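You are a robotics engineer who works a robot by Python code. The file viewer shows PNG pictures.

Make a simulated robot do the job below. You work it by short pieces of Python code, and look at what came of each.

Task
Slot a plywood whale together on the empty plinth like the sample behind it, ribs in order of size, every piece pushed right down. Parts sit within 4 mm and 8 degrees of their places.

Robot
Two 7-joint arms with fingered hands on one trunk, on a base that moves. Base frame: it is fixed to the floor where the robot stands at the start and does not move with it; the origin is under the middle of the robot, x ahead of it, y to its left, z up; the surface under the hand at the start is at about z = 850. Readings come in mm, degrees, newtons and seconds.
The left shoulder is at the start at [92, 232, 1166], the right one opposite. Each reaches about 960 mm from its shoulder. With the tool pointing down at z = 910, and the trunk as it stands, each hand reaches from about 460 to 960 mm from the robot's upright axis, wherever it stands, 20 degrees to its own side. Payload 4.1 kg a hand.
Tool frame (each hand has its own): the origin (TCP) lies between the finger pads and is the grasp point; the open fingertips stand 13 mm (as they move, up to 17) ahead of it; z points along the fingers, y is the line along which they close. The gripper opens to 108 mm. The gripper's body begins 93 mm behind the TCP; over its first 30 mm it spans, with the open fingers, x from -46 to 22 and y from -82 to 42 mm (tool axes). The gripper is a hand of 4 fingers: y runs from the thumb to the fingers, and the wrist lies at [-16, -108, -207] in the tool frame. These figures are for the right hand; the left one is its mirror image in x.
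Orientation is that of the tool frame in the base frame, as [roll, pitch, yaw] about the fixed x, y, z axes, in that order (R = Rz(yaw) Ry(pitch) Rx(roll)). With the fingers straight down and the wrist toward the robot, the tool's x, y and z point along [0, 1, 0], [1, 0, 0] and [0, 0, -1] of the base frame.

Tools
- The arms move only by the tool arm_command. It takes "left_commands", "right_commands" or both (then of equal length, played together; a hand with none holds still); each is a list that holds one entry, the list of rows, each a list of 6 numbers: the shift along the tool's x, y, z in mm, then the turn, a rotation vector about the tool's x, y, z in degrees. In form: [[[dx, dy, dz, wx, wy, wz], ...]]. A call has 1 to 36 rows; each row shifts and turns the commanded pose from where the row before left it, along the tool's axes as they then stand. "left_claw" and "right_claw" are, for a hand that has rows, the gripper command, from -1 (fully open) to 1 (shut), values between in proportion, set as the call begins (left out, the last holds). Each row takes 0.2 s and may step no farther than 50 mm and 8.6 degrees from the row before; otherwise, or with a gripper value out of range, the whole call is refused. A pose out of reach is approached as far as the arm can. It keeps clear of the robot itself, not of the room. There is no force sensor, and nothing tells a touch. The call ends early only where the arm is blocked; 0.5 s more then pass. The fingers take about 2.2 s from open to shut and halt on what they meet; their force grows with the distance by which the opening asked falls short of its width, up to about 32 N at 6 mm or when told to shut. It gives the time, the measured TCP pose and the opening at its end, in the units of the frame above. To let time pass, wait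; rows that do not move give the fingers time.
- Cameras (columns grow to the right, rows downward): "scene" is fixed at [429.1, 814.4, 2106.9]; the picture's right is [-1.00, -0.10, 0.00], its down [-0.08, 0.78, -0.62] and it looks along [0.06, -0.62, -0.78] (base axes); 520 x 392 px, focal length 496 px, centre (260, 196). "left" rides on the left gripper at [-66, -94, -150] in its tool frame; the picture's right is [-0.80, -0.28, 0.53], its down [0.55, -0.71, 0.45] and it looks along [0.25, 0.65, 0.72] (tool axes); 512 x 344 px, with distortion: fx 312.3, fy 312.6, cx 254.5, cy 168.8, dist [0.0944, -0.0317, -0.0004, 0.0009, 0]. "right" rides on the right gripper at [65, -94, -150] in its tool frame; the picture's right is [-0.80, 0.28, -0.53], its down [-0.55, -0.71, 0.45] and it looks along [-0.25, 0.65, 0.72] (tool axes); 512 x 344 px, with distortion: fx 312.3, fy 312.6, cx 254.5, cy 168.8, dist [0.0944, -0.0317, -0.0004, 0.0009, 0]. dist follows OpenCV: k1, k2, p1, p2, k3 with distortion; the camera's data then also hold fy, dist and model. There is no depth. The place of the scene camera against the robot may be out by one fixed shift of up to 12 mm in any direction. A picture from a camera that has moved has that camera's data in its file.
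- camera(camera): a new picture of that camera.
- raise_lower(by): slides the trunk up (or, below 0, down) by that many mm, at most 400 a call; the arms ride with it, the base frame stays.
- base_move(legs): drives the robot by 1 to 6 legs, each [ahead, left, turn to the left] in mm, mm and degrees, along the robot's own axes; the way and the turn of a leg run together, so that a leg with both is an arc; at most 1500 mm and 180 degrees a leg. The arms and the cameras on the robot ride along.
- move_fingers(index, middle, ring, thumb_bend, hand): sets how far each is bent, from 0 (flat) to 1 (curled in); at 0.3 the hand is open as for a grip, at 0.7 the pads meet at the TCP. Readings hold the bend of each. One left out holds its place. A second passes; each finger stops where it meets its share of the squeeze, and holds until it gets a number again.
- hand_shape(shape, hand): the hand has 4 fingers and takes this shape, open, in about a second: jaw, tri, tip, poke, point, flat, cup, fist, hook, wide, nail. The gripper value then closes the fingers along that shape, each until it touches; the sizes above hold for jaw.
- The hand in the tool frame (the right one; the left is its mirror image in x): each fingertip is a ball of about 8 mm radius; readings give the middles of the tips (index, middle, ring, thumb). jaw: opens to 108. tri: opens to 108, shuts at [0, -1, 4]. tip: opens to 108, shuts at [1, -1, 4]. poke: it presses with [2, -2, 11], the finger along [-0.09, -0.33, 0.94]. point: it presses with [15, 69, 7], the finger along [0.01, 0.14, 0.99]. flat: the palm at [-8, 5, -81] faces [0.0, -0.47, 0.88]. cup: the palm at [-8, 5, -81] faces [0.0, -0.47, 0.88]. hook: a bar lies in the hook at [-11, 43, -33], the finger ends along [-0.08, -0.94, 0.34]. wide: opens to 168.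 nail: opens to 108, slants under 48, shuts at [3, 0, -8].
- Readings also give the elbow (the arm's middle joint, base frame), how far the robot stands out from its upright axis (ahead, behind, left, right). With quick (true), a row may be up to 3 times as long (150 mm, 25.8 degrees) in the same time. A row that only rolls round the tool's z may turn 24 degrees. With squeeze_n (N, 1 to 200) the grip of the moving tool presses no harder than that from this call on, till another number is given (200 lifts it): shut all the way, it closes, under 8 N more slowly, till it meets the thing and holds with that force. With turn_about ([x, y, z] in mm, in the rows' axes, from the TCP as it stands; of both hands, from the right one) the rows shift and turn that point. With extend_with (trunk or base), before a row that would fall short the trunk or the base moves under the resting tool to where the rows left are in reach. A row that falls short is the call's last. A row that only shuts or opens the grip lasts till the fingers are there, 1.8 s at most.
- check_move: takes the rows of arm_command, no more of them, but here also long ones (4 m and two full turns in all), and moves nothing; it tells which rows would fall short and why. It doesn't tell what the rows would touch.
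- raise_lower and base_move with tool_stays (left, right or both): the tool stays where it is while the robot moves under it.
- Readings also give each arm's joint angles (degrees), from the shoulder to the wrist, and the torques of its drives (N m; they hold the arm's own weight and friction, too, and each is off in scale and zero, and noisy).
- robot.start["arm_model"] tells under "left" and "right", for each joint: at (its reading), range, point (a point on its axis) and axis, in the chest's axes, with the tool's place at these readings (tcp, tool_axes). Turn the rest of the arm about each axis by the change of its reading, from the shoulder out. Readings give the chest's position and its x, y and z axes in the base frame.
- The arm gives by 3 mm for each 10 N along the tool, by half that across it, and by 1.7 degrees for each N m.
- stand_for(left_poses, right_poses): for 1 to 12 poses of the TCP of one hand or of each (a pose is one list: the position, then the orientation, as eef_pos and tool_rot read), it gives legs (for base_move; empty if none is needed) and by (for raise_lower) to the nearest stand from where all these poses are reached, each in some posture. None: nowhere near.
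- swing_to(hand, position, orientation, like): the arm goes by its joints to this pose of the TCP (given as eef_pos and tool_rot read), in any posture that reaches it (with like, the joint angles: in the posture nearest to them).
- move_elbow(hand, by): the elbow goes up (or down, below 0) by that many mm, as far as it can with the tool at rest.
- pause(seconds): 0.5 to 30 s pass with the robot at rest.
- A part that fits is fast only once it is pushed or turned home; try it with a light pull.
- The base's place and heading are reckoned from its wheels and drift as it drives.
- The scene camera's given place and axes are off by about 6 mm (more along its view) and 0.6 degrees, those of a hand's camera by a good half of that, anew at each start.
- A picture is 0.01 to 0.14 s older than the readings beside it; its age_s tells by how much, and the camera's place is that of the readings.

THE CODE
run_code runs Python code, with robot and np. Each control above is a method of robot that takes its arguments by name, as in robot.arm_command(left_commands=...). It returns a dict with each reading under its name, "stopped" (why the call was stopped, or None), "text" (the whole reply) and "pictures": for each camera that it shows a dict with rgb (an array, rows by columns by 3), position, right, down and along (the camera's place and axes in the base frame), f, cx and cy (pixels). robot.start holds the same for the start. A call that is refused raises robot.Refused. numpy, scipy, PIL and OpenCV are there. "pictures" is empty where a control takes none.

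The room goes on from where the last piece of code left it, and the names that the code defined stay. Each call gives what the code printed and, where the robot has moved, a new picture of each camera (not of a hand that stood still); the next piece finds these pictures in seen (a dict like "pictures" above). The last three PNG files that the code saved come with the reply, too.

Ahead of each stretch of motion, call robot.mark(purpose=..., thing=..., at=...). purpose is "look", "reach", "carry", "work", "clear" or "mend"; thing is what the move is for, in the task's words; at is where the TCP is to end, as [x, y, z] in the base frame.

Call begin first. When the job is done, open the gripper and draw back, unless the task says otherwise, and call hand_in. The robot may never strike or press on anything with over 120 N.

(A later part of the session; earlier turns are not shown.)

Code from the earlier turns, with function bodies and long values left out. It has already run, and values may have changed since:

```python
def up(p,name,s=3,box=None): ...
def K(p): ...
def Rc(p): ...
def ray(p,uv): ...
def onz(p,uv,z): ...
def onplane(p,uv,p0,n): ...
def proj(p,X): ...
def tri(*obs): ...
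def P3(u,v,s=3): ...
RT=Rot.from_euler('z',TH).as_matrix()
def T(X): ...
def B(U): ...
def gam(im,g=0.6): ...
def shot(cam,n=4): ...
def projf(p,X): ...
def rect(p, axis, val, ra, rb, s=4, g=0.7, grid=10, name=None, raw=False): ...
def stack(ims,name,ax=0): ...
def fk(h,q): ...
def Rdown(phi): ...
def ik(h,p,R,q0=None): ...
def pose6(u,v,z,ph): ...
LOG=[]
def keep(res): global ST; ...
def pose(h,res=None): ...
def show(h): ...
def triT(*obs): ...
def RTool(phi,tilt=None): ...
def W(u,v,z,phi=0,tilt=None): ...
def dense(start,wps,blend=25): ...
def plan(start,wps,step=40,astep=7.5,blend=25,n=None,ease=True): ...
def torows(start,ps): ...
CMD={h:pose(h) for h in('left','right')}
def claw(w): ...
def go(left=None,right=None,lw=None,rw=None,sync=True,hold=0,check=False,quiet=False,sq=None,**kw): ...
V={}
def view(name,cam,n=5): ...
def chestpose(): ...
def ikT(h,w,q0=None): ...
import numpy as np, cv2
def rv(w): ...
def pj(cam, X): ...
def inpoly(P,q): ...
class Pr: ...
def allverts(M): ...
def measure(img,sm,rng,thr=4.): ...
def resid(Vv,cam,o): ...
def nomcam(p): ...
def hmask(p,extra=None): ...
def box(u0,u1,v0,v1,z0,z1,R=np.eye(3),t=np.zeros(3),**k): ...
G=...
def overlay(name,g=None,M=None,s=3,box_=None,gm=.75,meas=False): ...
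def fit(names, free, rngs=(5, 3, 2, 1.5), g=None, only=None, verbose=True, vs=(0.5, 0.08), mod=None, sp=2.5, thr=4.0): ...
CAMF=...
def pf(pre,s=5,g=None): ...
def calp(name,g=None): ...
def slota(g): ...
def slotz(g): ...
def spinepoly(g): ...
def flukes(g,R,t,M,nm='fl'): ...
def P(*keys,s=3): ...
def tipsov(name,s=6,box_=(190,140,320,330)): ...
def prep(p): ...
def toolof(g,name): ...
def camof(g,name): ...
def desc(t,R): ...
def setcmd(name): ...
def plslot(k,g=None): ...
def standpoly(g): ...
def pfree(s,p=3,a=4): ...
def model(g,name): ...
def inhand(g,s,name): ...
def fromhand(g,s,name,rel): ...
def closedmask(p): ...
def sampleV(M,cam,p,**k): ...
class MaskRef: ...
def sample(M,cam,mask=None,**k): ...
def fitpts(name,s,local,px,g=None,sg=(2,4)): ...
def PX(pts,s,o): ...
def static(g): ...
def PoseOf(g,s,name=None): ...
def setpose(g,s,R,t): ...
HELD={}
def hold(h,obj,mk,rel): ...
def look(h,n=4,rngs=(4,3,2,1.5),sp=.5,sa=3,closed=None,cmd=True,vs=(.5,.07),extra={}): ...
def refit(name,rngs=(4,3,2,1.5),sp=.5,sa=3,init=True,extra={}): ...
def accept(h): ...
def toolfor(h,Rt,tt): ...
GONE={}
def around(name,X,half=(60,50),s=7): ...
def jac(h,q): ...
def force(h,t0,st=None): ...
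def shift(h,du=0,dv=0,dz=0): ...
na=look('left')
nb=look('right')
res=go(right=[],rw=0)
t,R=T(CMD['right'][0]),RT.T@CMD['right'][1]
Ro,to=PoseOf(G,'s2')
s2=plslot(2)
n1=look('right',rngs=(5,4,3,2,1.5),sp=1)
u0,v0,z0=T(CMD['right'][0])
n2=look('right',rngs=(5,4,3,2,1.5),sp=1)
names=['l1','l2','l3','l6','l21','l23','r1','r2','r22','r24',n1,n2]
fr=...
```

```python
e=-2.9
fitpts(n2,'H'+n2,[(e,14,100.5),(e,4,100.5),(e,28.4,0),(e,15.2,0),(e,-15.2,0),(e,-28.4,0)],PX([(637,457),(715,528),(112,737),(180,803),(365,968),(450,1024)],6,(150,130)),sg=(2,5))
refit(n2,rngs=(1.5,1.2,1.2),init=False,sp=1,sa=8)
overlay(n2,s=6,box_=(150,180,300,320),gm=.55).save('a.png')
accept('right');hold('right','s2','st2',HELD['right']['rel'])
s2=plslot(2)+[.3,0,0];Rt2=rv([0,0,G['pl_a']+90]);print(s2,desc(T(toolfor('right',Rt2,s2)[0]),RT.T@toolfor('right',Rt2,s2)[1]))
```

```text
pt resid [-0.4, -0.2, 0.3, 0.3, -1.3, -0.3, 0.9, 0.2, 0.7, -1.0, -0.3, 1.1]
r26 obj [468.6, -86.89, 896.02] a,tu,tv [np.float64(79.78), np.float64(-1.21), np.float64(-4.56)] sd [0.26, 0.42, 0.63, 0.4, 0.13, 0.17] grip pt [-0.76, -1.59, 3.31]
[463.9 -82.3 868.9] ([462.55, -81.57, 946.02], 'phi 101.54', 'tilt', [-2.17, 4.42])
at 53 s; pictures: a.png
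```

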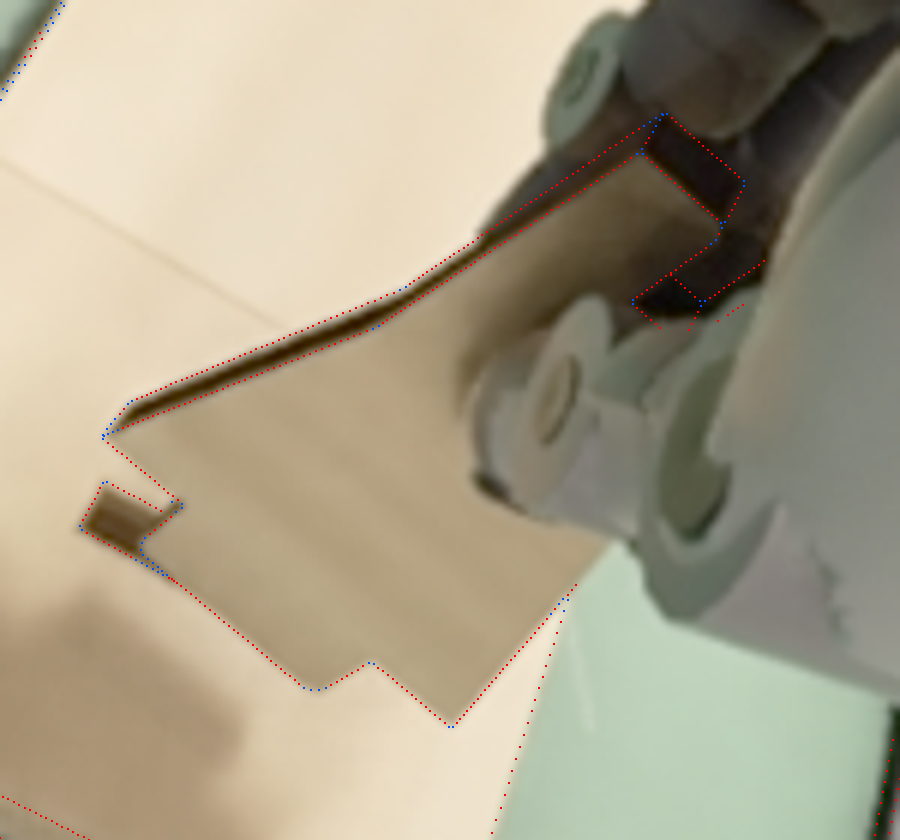

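```python
go(right=[toolfor('right',Rt2,s2+[0,0,19])],step=10)
n=look('right',rngs=(3,2,1.5,1.2));print(ST['right_fingertips'],s2)
stack([around(n,s2+[0,0,45],half=(70,60),s=6),rect(calp(n),'z',G['pl_z'],(-67,-97),(490,440),s=14,grid=5,g=.8)],'a.png',1)
```

```text
right T [463.22, -80.95, 962.0] phi 101.59 zaxis [-0.0398, 0.0808, -0.9959] w 0.0 q [80.0, 65.8, -70.8, 99.5, 132.0, -65.5, -59.4] stop None
right seen [462.68, -81.73, 963.04] phi 101.70 tilt [-2.17, 4.64] vs cmd [0.13, -0.17, -1.98]
r27 obj [464.23, -80.27, 885.55] a,tu,tv [np.float64(95.75), np.float64(-0.09), np.float64(2.06)] sd [0.12, 0.31, 0.37, 0.38, 0.12, 0.14] grip pt [-0.1, -2.57, 3.95]
[[10.3, 6.0, 4.2], [-9.4, 3.8, 3.8], [-26.3, -4.4, -71.1], [0.4, -10.5, 1.9]] [463.9 -82.3 868.9]
at 53 s; pictures: scene, right, a.png
```

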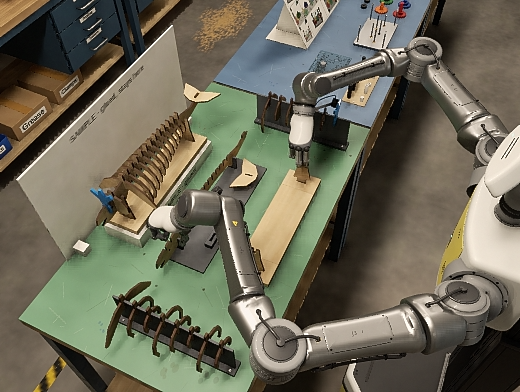

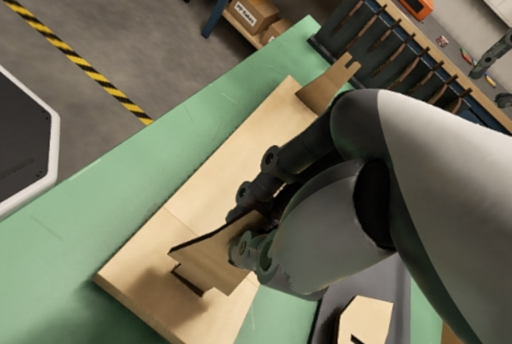

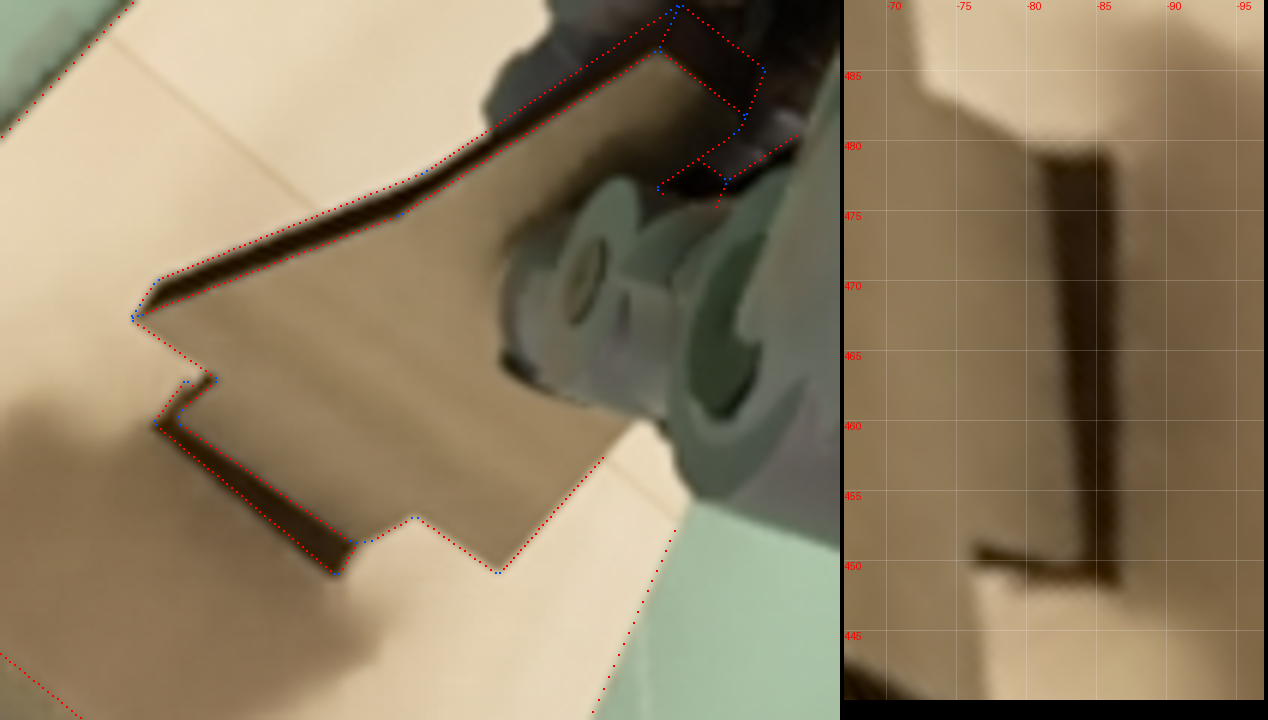

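```python
print([(x['time']) for x in LOG[-6:]])
accept('right');hold('right','s2','st2',HELD['right']['rel'])
for i in range(2):
    n=look('right',rngs=(3,2,1.5,1.2),cmd=False)
print(robot.camera(camera='right').keys())
print(np.abs(V[n]['rgb']-V['r27']['rgb'])[150:310,160:290].mean())
```

```text
[44.1, 45.1, 47.2, 48.3, 52.6, 53.5]
r28 obj [464.23, -79.89, 885.51] a,tu,tv [np.float64(95.77), np.float64(-0.09), np.float64(2.09)] sd [0.12, 0.31, 0.37, 0.38, 0.12, 0.14] grip pt [0.0, -2.01, 3.6]
r29 obj [464.23, -79.89, 885.52] a,tu,tv [np.float64(95.77), np.float64(-0.09), np.float64(2.08)] sd [0.12, 0.31, 0.37, 0.37, 0.12, 0.14] grip pt [-0.01, -2.0, 3.59]
dict_keys(['stopped', 'text', 'taken', 'pictures'])
6.9690666
at 53 s; pictures: none, as the robot has not moved
```

```python
accept('right')
go(right=[shift('right',0,0,2),toolfor('right',Rt2,s2+[0,0,19])],step=10,blend=1)
n=look('right',rngs=(3,2,1.5,1.2));print(ST['right_fingertips'],s2,ST['time'])
stack([around(n,s2+[0,0,45],half=(70,60),s=5),rect(calp(n),'z',G['pl_z'],(-67,-97),(487,444),s=14,grid=5,g=.8)],'a.png',1)
```

```text
right T [463.67, -81.0, 967.1] phi 96.34 zaxis [-0.0289, 0.0389, -0.9988] w 1.1 q [82.8, 67.2, -74.2, 102.6, 129.4, -61.4, -52.5] stop None
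right seen [461.81, -81.0, 967.09] phi 96.42 tilt [-1.75, 2.25] vs cmd [-0.75, -0.09, 1.55]
r30 obj [465.16, -82.75, 889.93] a,tu,tv [np.float64(79.45), np.float64(-1.21), np.float64(-0.3)] sd [0.19, 0.28, 0.37, 0.46, 0.17, 0.14] grip pt [-0.46, -1.69, 3.22]
[[4.6, 6.7, 4.5], [-9.8, 3.3, 3.4], [-26.3, -4.4, -71.1], [0.4, -10.5, 1.9]] [463.9 -82.3 868.9] 54.2
at 54 s; pictures: scene, right, a.png
```

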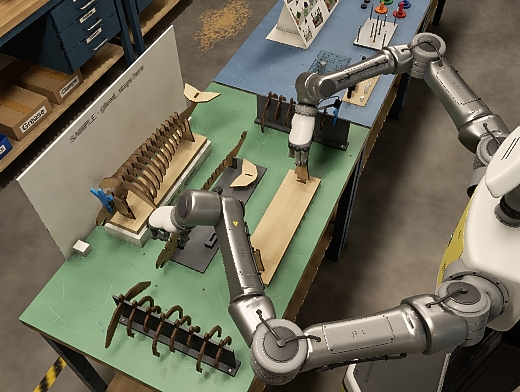

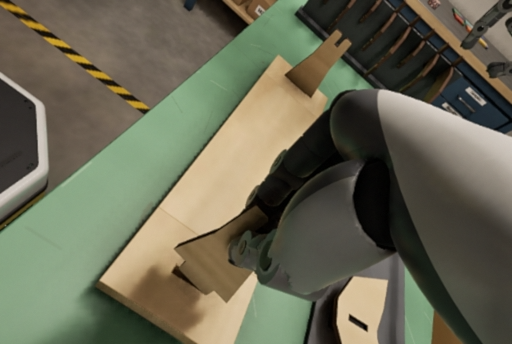

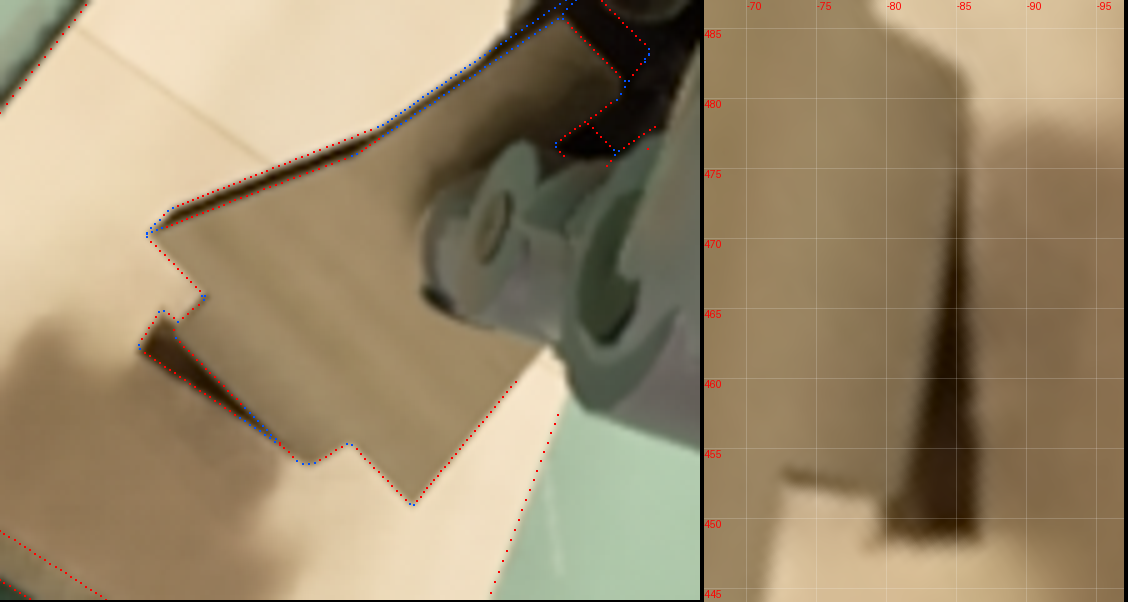

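```python
accept('right');hold('right','s2','st2',HELD['right']['rel'])
res=go(right=[],rw=0,sq=12);print(res['time'],res['right_fingertips'],res['right_bend'])
n=look('right',rngs=(6,5,4,3,2,1.5,1.2),sa=8,sp=1)
around(n,s2+[0,0,45],half=(70,60),s=5).save('a.png')
```

```text
right T [461.55, -81.03, 965.4] phi 96.44 zaxis [-0.0307, 0.0386, -0.9988] w 1.5 q [82.7, 67.2, -74.2, 102.5, 129.4, -61.4, -52.6] stop None
54.9 [[8.8, 5.6, 3.4], [-7.5, 2.4, 2.7], [-26.3, -4.4, -71.1], [0.4, -12.2, 3.2]] [0.71, 0.71, 1.0, 0.67]
right seen [462.3, -81.73, 965.88] phi 96.48 tilt [-1.74, 2.33] vs cmd [0.48, -0.73, -1.21]
r31 obj [462.19, -81.97, 887.87] a,tu,tv [np.float64(90.62), np.float64(1.04), np.float64(1.37)] sd [0.21, 0.47, 0.65, 0.4, 0.14, 0.17] grip pt [0.54, -2.94, 4.3]
at 55 s; pictures: scene, a.png
```

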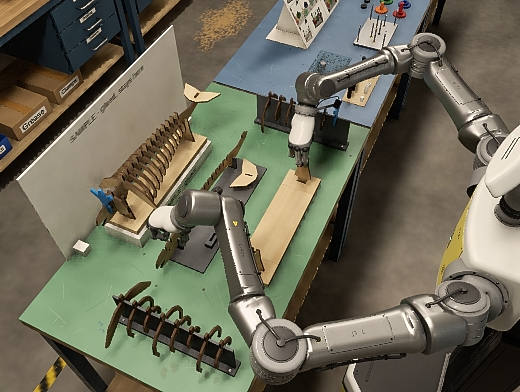

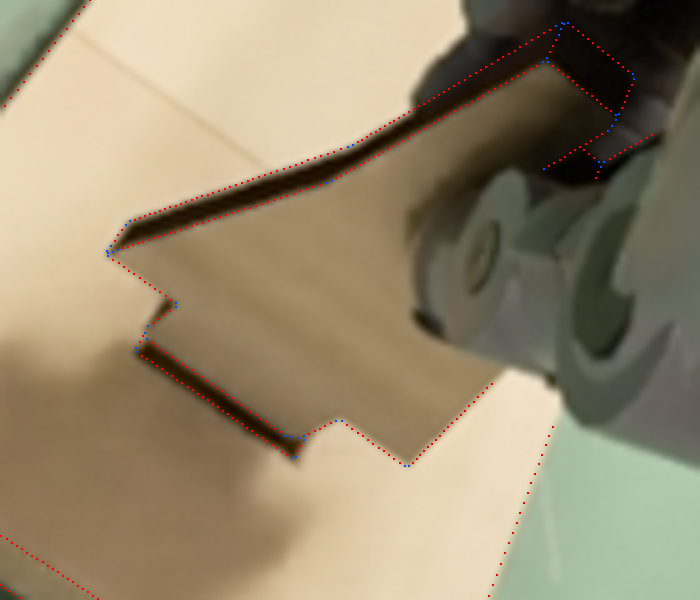

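```python
accept('right');hold('right','s2','st2',HELD['right']['rel'])
go(right=[toolfor('right',Rt2,s2+[0,0,18.5])],step=10)
n=look('right',rngs=(6,5,4,3,2,1.5,1.2),sa=8,sp=.8);print(ST['right_fingertips'],s2,ST['time'])
stack([around(n,s2+[0,0,45],half=(70,60),s=5),rect(calp(n),'z',G['pl_z'],(-67,-97),(487,444),s=14,grid=5,g=.8)],'a.png',1)
```

```text
right T [462.92, -80.42, 965.9] phi 96.59 zaxis [-0.0128, 0.0196, -0.9997] w 1.7 q [83.3, 67.2, -74.8, 103.7, 127.6, -60.6, -51.4] stop None
right seen [462.58, -79.67, 965.81] phi 96.52 tilt [-0.73, 1.2] vs cmd [0.02, 0.56, 0.39]
r32 obj [466.64, -79.79, 887.78] a,tu,tv [np.float64(87.96), np.float64(-1.9), np.float64(1.92)] sd [0.2, 0.39, 0.54, 0.38, 0.13, 0.14] grip pt [-0.24, -2.5, 3.65]
[[9.5, 5.5, 4.6], [-6.4, 3.3, 3.1], [-26.3, -4.4, -71.1], [-0.2, -12.3, 2.9]] [463.9 -82.3 868.9] 55.6
at 56 s; pictures: scene, a.png
```

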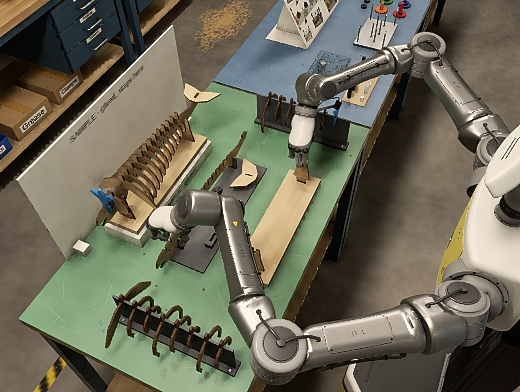

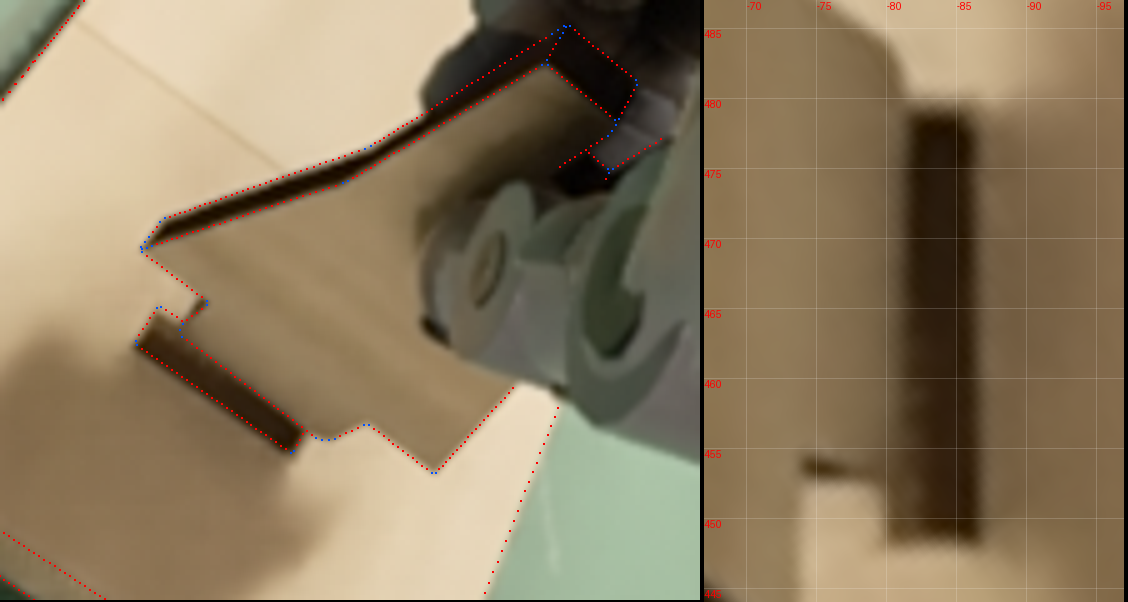

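```python
for i in range(4):
    accept('right');hold('right','s2','st2',HELD['right']['rel'])
    res=keep(robot.pause(seconds=.5));print(res['time'],res['right_fingertips'],res['right_grip_width'])
    n=look('right',rngs=(6,5,4,3,2,1.5,1.2),sa=8,sp=.8,cmd=False,n=2)
around(n,s2+[0,0,45],half=(70,60),s=5).save('a.png')
```

```text
56.1 [[9.5, 5.5, 4.6], [-6.4, 3.3, 3.1], [-26.3, -4.4, -71.1], [-0.2, -12.3, 2.9]] 1.9
r33 obj [467.14, -79.71, 887.86] a,tu,tv [np.float64(87.77), np.float64(-2.17), np.float64(2.28)] sd [0.2, 0.38, 0.54, 0.38, 0.13, 0.14] grip pt [-0.03, -2.13, 3.52]
56.6 [[9.5, 5.5, 4.6], [-6.4, 3.3, 3.1], [-26.3, -4.4, -71.1], [-0.2, -12.3, 2.9]] 2.2
r34 obj [466.99, -79.94, 887.83] a,tu,tv [np.float64(87.76), np.float64(-2.06), np.float64(2.19)] sd [0.2, 0.39, 0.55, 0.38, 0.13, 0.14] grip pt [0.01, -2.06, 3.47]
57.1 [[9.5, 5.5, 4.6], [-6.4, 3.3, 3.1], [-26.3, -4.4, -71.1], [-0.2, -12.3, 2.9]] 1.1
r35 obj [466.54, -79.87, 887.81] a,tu,tv [np.float64(87.95), np.float64(-1.76), np.float64(2.18)] sd [0.2, 0.39, 0.55, 0.38, 0.13, 0.14] grip pt [0.07, -1.92, 3.51]
57.6 [[8.8, 7.1, 4.4], [-6.4, 3.3, 3.1], [-26.3, -4.4, -71.1], [-0.2, -11.5, 3.0]] 1.1
r36 obj [466.41, -79.74, 887.84] a,tu,tv [np.float64(87.78), np.float64(-1.72), np.float64(2.17)] sd [0.2, 0.39, 0.55, 0.38, 0.13, 0.14] grip pt [0.04, -1.84, 3.46]
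at 58 s; pictures: scene, a.png
```

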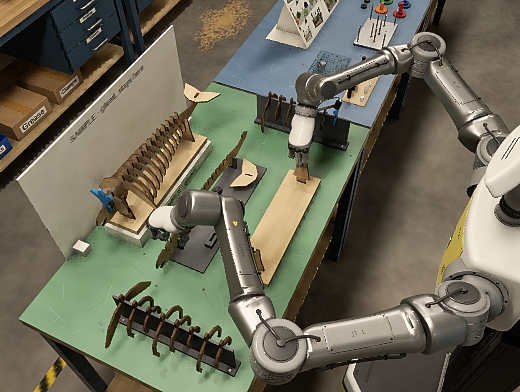

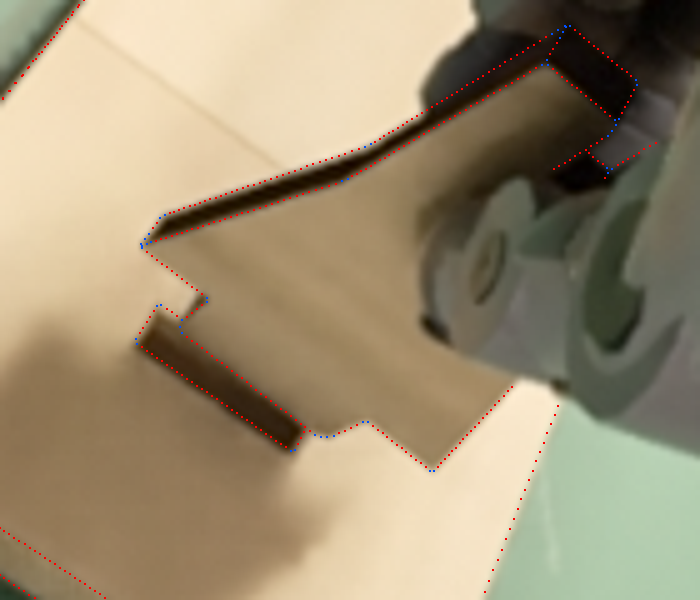

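```python
accept('right');hold('right','s2','st2',HELD['right']['rel']);setcmd(n)
go(right=[toolfor('right',Rt2,s2+[0,0,18.5])],step=10)
n=look('right',rngs=(6,5,4,3,2,1.5,1.2),sa=8,sp=.6);print(ST['right_fingertips'],s2,ST['time'])
stack([around(n,s2+[0,0,45],half=(70,60),s=5),rect(calp(n),'z',G['pl_z'],(-67,-97),(487,444),s=14,grid=5,g=.8)],'a.png',1)
```

```text
right seen [462.68, -79.99, 965.83] phi 96.50 tilt [-0.73, 1.25] vs cmd [0.11, -0.32, 0.03]
right T [462.6, -80.11, 965.7] phi 99.25 zaxis [-0.0437, -0.0248, -0.9987] w 1.1 q [84.3, 65.1, -75.0, 101.3, 128.1, -65.1, -52.3] stop None
right seen [462.27, -79.17, 965.56] phi 99.23 tilt [-2.53, -1.29] vs cmd [-0.07, 0.54, 0.09]
r37 obj [463.7, -82.16, 887.54] a,tu,tv [np.float64(90.37), np.float64(0.05), np.float64(-0.28)] sd [0.15, 0.3, 0.46, 0.39, 0.14, 0.16] grip pt [0.01, -1.97, 3.51]
[[8.8, 7.1, 4.4], [-6.4, 3.3, 3.1], [-26.3, -4.4, -71.1], [-0.2, -11.5, 3.0]] [463.9 -82.3 868.9] 58.3
at 58 s; pictures: scene, a.png
```

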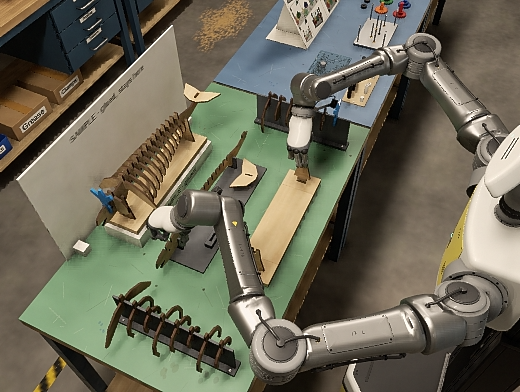

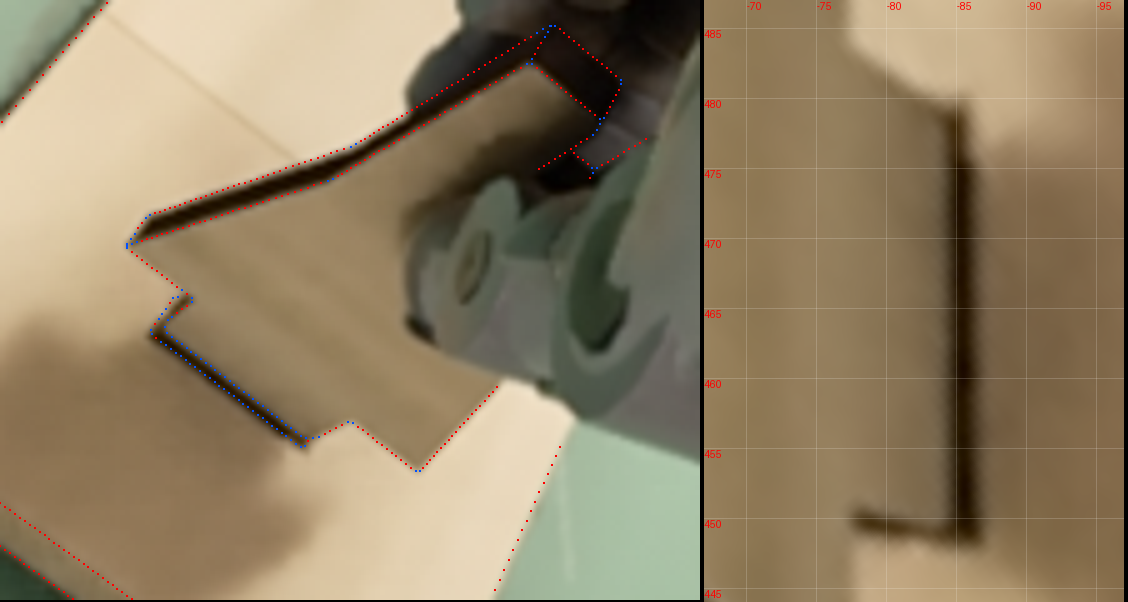

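```python
accept('right')
robot.mark(purpose='work',thing='tail stand',at=toolfor('right',Rt2,s2)[0].tolist())
tq0=np.array(ST['right_joint torques'])
go(right=[shift('right',0,-.2,-9)],step=3)
F=force('right',tq0);dz=pose('right')[0][2]-CMD['right'][0][2];print(F,dz)
if dz<1.5 and F[2]>-5:
    go(right=[shift('right',0,0,-16)],step=4)
    F=force('right',tq0);dz=pose('right')[0][2]-CMD['right'][0][2];print(F,dz)
n=look('right',cmd=False,sp=1);print(desc(*toolof(G,n)))
stack([around(n,s2+[0,0,45],half=(70,60),s=5),rect(calp(n),'z',G['pl_z'],(-67,-97),(497,430),s=9,grid=5,g=.8)],'a.png',1)
```

```text
right T [461.15, -79.05, 958.8] phi 99.34 zaxis [-0.0385, -0.024, -0.999] w 2.5 q [83.6, 64.9, -75.1, 101.7, 127.3, -64.4, -52.5] stop None
[ 1.8 -0.  -6.3] 2.241844846271988
r38 obj [462.93, -81.95, 881.42] a,tu,tv [np.float64(88.0), np.float64(-0.02), np.float64(-1.0)] sd [0.18, 0.43, 0.63, 0.41, 0.13, 0.17] grip pt [-0.52, -1.16, 2.81]
([461.01, -78.86, 958.75], 'phi 99.37', 'tilt', [-2.22, -1.35])
at 60 s; pictures: scene, right, a.png
```

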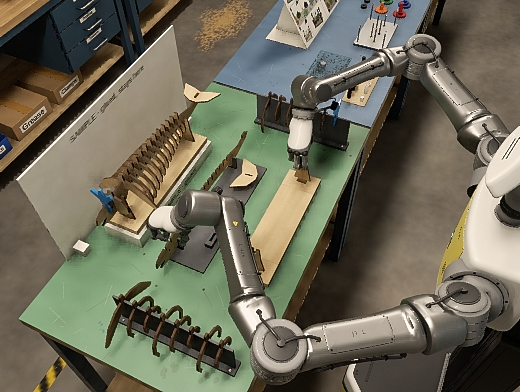

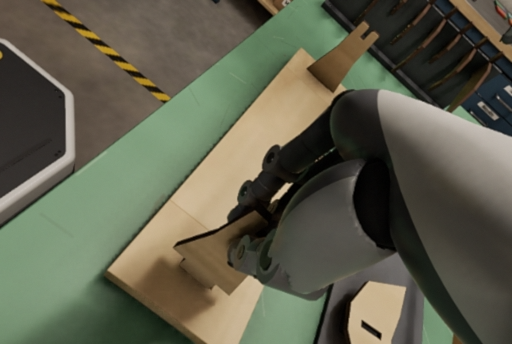

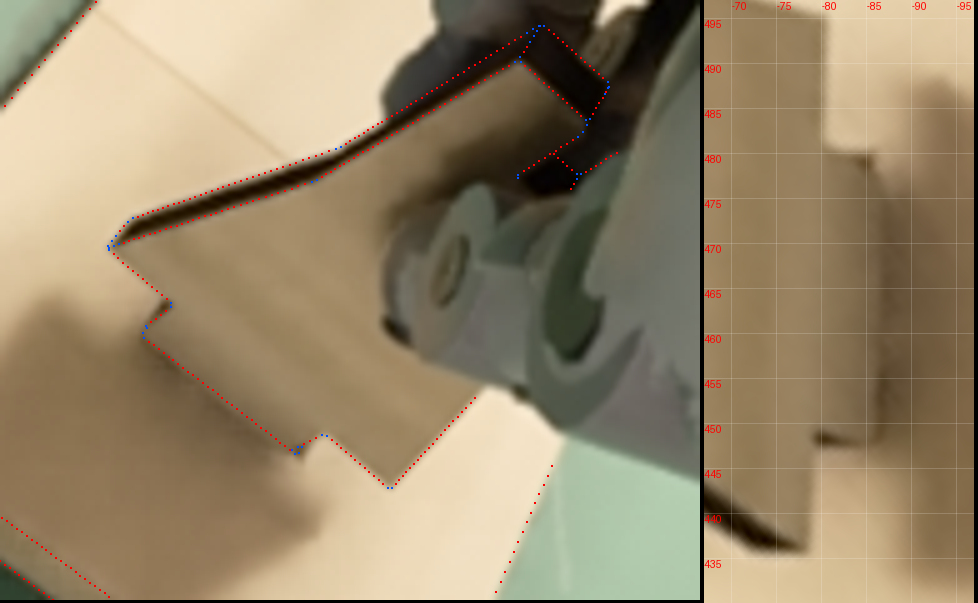

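```python
def turn(w,c,wv,du=0,dv=0,dz=0):
    Rw=RT@rv(wv)@RT.T;c=B(c);return (c+Rw@(w[0]-c)+B([du,dv,dz]),Rw@w[1])
go(right=[turn(CMD['right'],[463,-82,868],[0,0,2.6],du=2,dv=-.2,dz=0)],step=1)
F=force('right',tq0);dz=pose('right')[0][2]-CMD['right'][0][2];print(F,dz)
n=look('right',cmd=False,sp=1);print(desc(*toolof(G,n)))
stack([around(n,s2+[0,0,45],half=(70,60),s=5),rect(calp(n),'z',G['pl_z'],(-67,-97),(497,430),s=9,grid=5,g=.8)],'a.png',1)
```

```text
right T [462.6, -78.94, 958.9] phi 101.84 zaxis [-0.0429, -0.025, -0.9988] w 2.6 q [83.3, 63.9, -74.5, 99.9, 128.2, -66.8, -55.1] stop None
[ 0.8 -0.4 -6.5] 2.3418448462720107
r39 obj [462.96, -82.92, 881.79] a,tu,tv [np.float64(92.36), np.float64(0.7), np.float64(-1.81)] sd [0.16, 0.44, 0.65, 0.4, 0.13, 0.18] grip pt [-0.15, -0.74, 2.69]
([462.34, -79.24, 958.98], 'phi 101.98', 'tilt', [-2.48, -1.5])
at 61 s; pictures: scene, a.png
```

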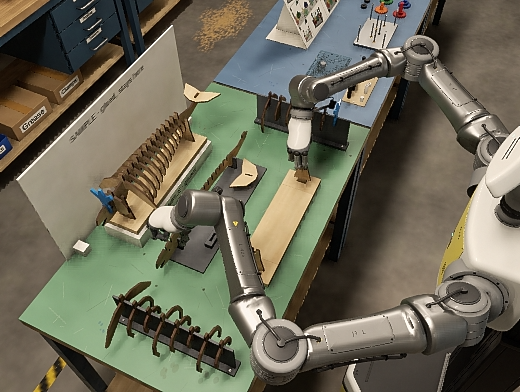

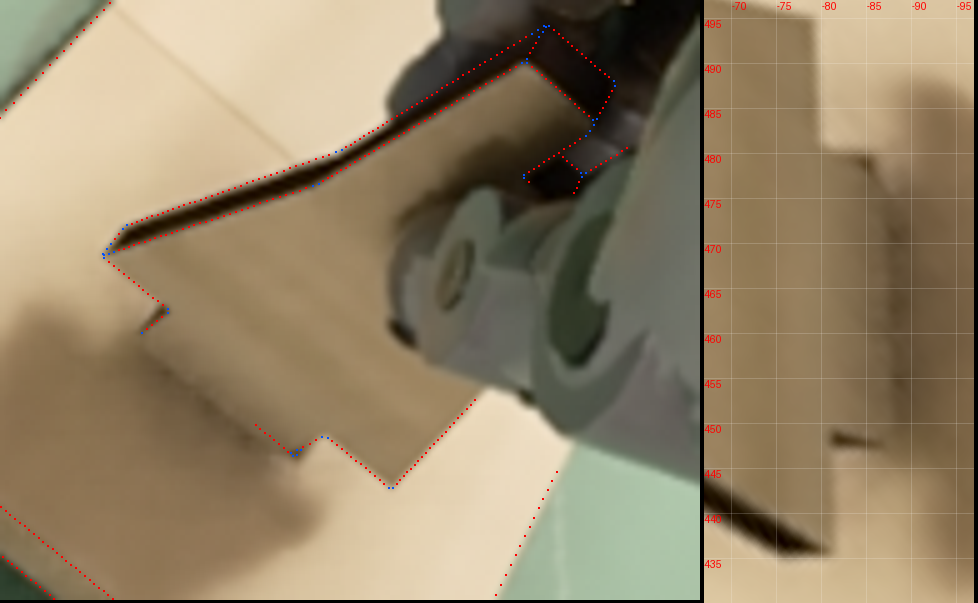

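```python
accept('right');hold('right','s2','st2',HELD['right']['rel'])
s2c=np.array([464.7,-81.3,866.])
robot.mark(purpose='mend',thing='tail stand',at=toolfor('right',Rt2,s2c)[0].tolist())
t,R=toolof(G,n);CMD['right']=(B(np.r_[T(CMD['right'][0])[:2]*.5+t[:2]*.5,CMD['right'][0][2]]),CMD['right'][1])
go(right=[shift('right',0,0,4.5),toolfor('right',Rt2,s2c+[0,0,17.5])],step=5,blend=1)
n=look('right',rngs=(4,3,2,1.5,1.2),sa=6,sp=.6);print(ST['right_fingertips'],s2c,ST['time'])
stack([around(n,s2+[0,0,45],half=(70,60),s=5),rect(calp(n),'z',G['pl_z'],(-67,-97),(487,444),s=14,grid=5,g=.8)],'a.png',1)
```

```text
right T [463.37, -80.47, 959.6] phi 100.58 zaxis [-0.0286, 0.0106, -0.9995] w 3.4 q [82.4, 65.2, -73.6, 101.0, 128.5, -64.8, -55.3] stop None
right seen [462.85, -81.0, 959.88] phi 100.67 tilt [-1.56, 0.56] vs cmd [-0.33, -0.97, -0.88]
r40 obj [464.29, -83.62, 882.54] a,tu,tv [np.float64(91.31), np.float64(0.09), np.float64(-1.04)] sd [0.14, 0.32, 0.44, 0.4, 0.13, 0.17] grip pt [-0.0, -2.04, 3.58]
[[9.7, 8.2, 4.1], [-10.2, 4.4, 4.1], [-26.3, -4.4, -71.1], [1.0, -10.5, 2.3]] [464.7 -81.3 866. ] 61.6
at 62 s; pictures: scene, a.png
```

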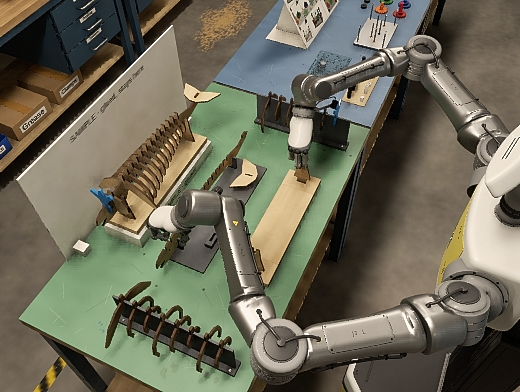

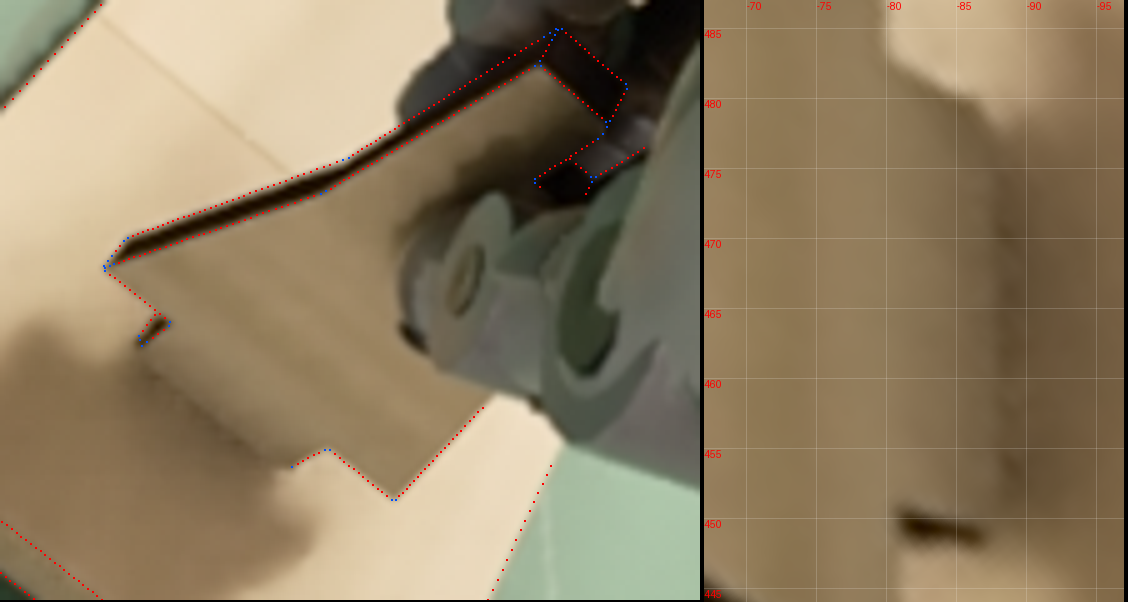

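```python
accept('right')
go(right=[shift('right',.6,2.5,.5)],step=5)
n=look('right',rngs=(4,3,2,1.5,1.2),sa=6,sp=.6);print(ST['right_fingertips'],s2c,ST['time'])
stack([around(n,s2+[0,0,45],half=(70,60),s=5),rect(calp(n),'z',G['pl_z'],(-67,-97),(487,444),s=14,grid=5,g=.8)],'a.png',1)
```

```text
right T [463.74, -76.82, 961.7] phi 100.68 zaxis [-0.0283, 0.0089, -0.9996] w 3.0 q [82.6, 65.0, -73.5, 100.8, 128.5, -64.9, -55.1] stop None
right seen [464.14, -78.48, 961.24] phi 100.69 tilt [-1.6, 0.48] vs cmd [0.7, 0.02, 0.85]
r41 obj [465.59, -81.19, 883.84] a,tu,tv [np.float64(91.24), np.float64(0.11), np.float64(-1.08)] sd [0.14, 0.33, 0.44, 0.41, 0.13, 0.18] grip pt [-0.03, -2.07, 3.63]
[[9.7, 8.2, 4.1], [-10.2, 4.4, 4.1], [-26.3, -4.4, -71.1], [0.7, -11.9, 2.7]] [464.7 -81.3 866. ] 62.5
at 62 s; pictures: scene, a.png
```

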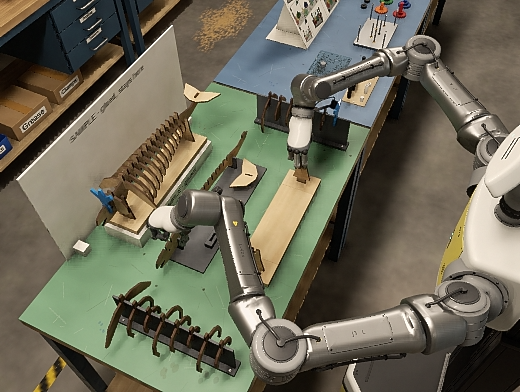

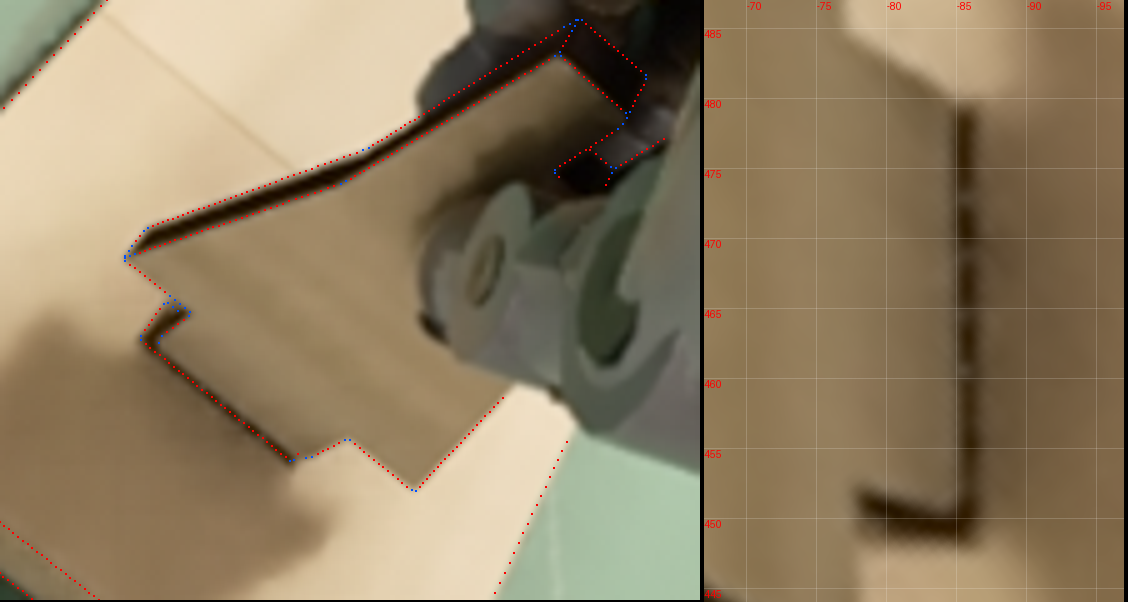

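```python
accept('right')
robot.mark(purpose='work',thing='tail stand',at=toolfor('right',Rt2,s2c)[0].tolist())
tq0=np.array(ST['right_joint torques'])
go(right=[shift('right',-.1,.2,-7)],step=2.5)
F=force('right',tq0);dz=pose('right')[0][2]-CMD['right'][0][2];print(F,dz)
if dz<1.6 and F[2]>-4:
    go(right=[shift('right',0,-.5,-14.5)],step=4)
    F=force('right',tq0);dz=pose('right')[0][2]-CMD['right'][0][2];print(F,dz)
n=look('right',cmd=False,sp=1);print(desc(*toolof(G,n)))
stack([around(n,s2+[0,0,45],half=(70,60),s=5),rect(calp(n),'z',G['pl_z'],(-67,-97),(497,430),s=9,grid=5,g=.8)],'a.png',1)
```

```text
right T [463.93, -77.93, 953.7] phi 100.48 zaxis [-0.028, 0.0072, -0.9996] w 3.0 q [81.8, 65.0, -73.6, 101.3, 128.0, -64.3, -55.2] stop None
[-0.5 -0.1  1.1] -0.5350306336730455
right T [462.78, -77.39, 941.3] phi 100.68 zaxis [-0.0249, 0.0095, -0.9996] w 3.1 q [81.6, 64.8, -75.1, 101.4, 127.7, -62.7, -56.1] stop None
[-1.7 -0.3 -5.9] 1.5649693663268636
r42 obj [464.31, -81.53, 864.48] a,tu,tv [np.float64(89.25), np.float64(-0.14), np.float64(-1.03)] sd [0.23, 0.61, 0.7, 0.9, 0.27, 0.55] grip pt [-0.27, -2.23, 3.63]
([462.24, -78.74, 941.87], 'phi 100.71', 'tilt', [-1.39, 0.56])
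at 66 s; pictures: scene, right, a.png
```

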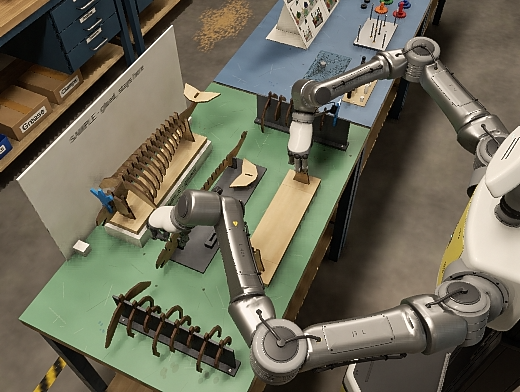

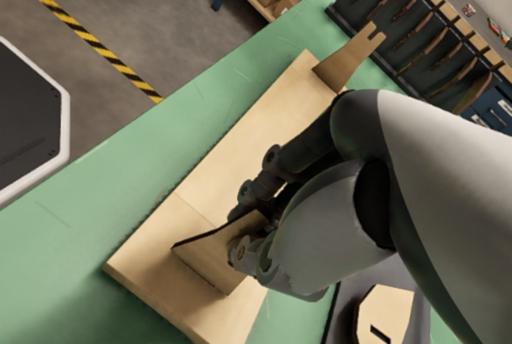

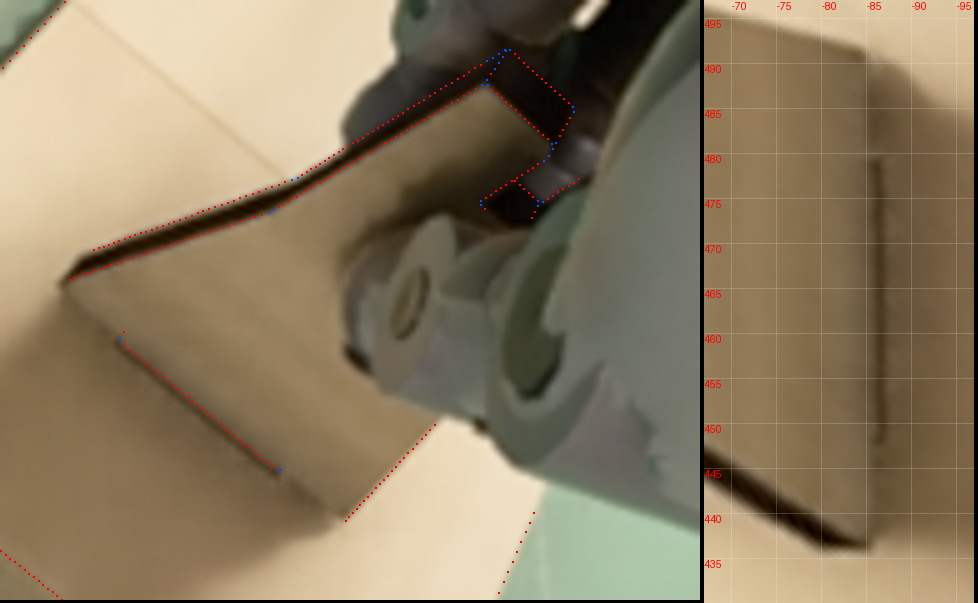

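```python
go(right=[shift('right',.3,-1.3,-1)],step=2)
robot.mark(purpose='clear',thing='tail stand',at=B([464,-100,1030]).tolist())
go(right=[shift('right',0,0,2.5)],rw=40,hold=3)
del HELD['right']
G.update(p2_u=464.3,p2_v=-81.8,p2_z=865.5,p2_a=G['pl_a']+90,p2_tu=0,p2_tv=0);GONE['s2']='p2'
go(right=[W(463,-80,1000,100),W(470,-95,1035,85)],blend=20)
nb=look('right')
fit([nb],pfree('p2',1,2),rngs=(3,2,1.5),only=['st2'],vs=None,sp=1.5)
overlay(nb,s=2.5).save('b.png')
```

```text
right T [462.93, -80.74, 941.6] phi 100.58 zaxis [-0.0249, 0.0096, -0.9996] w 3.5 q [81.5, 64.8, -75.0, 101.3, 127.8, -62.8, -56.3] stop None
right T [463.93, -79.1, 940.8] phi 100.68 zaxis [-0.0283, 0.0089, -0.9996] w 41.3 q [81.4, 64.6, -75.0, 100.9, 127.8, -63.1, -56.3] stop None
right T [469.06, -94.36, 1035.8] phi 84.90 zaxis [-0.0036, -0.0014, -1.0] w 41.3 q [88.6, 71.9, -73.5, 106.2, 125.4, -60.5, -37.1] stop None
right seen [468.33, -94.03, 1035.87] phi 84.92 tilt [-0.28, -0.04] vs cmd [-1.67, 0.97, 0.87]
r43:141/0.20
p2_u=464.41(0.46), p2_v=-81.91(0.63), p2_z=865.29(0.88), p2_a=90.55(0.63), p2_tu=-0.03(0.30), p2_tv=-0.11(0.38)
at 70 s; pictures: scene, right, b.png
```

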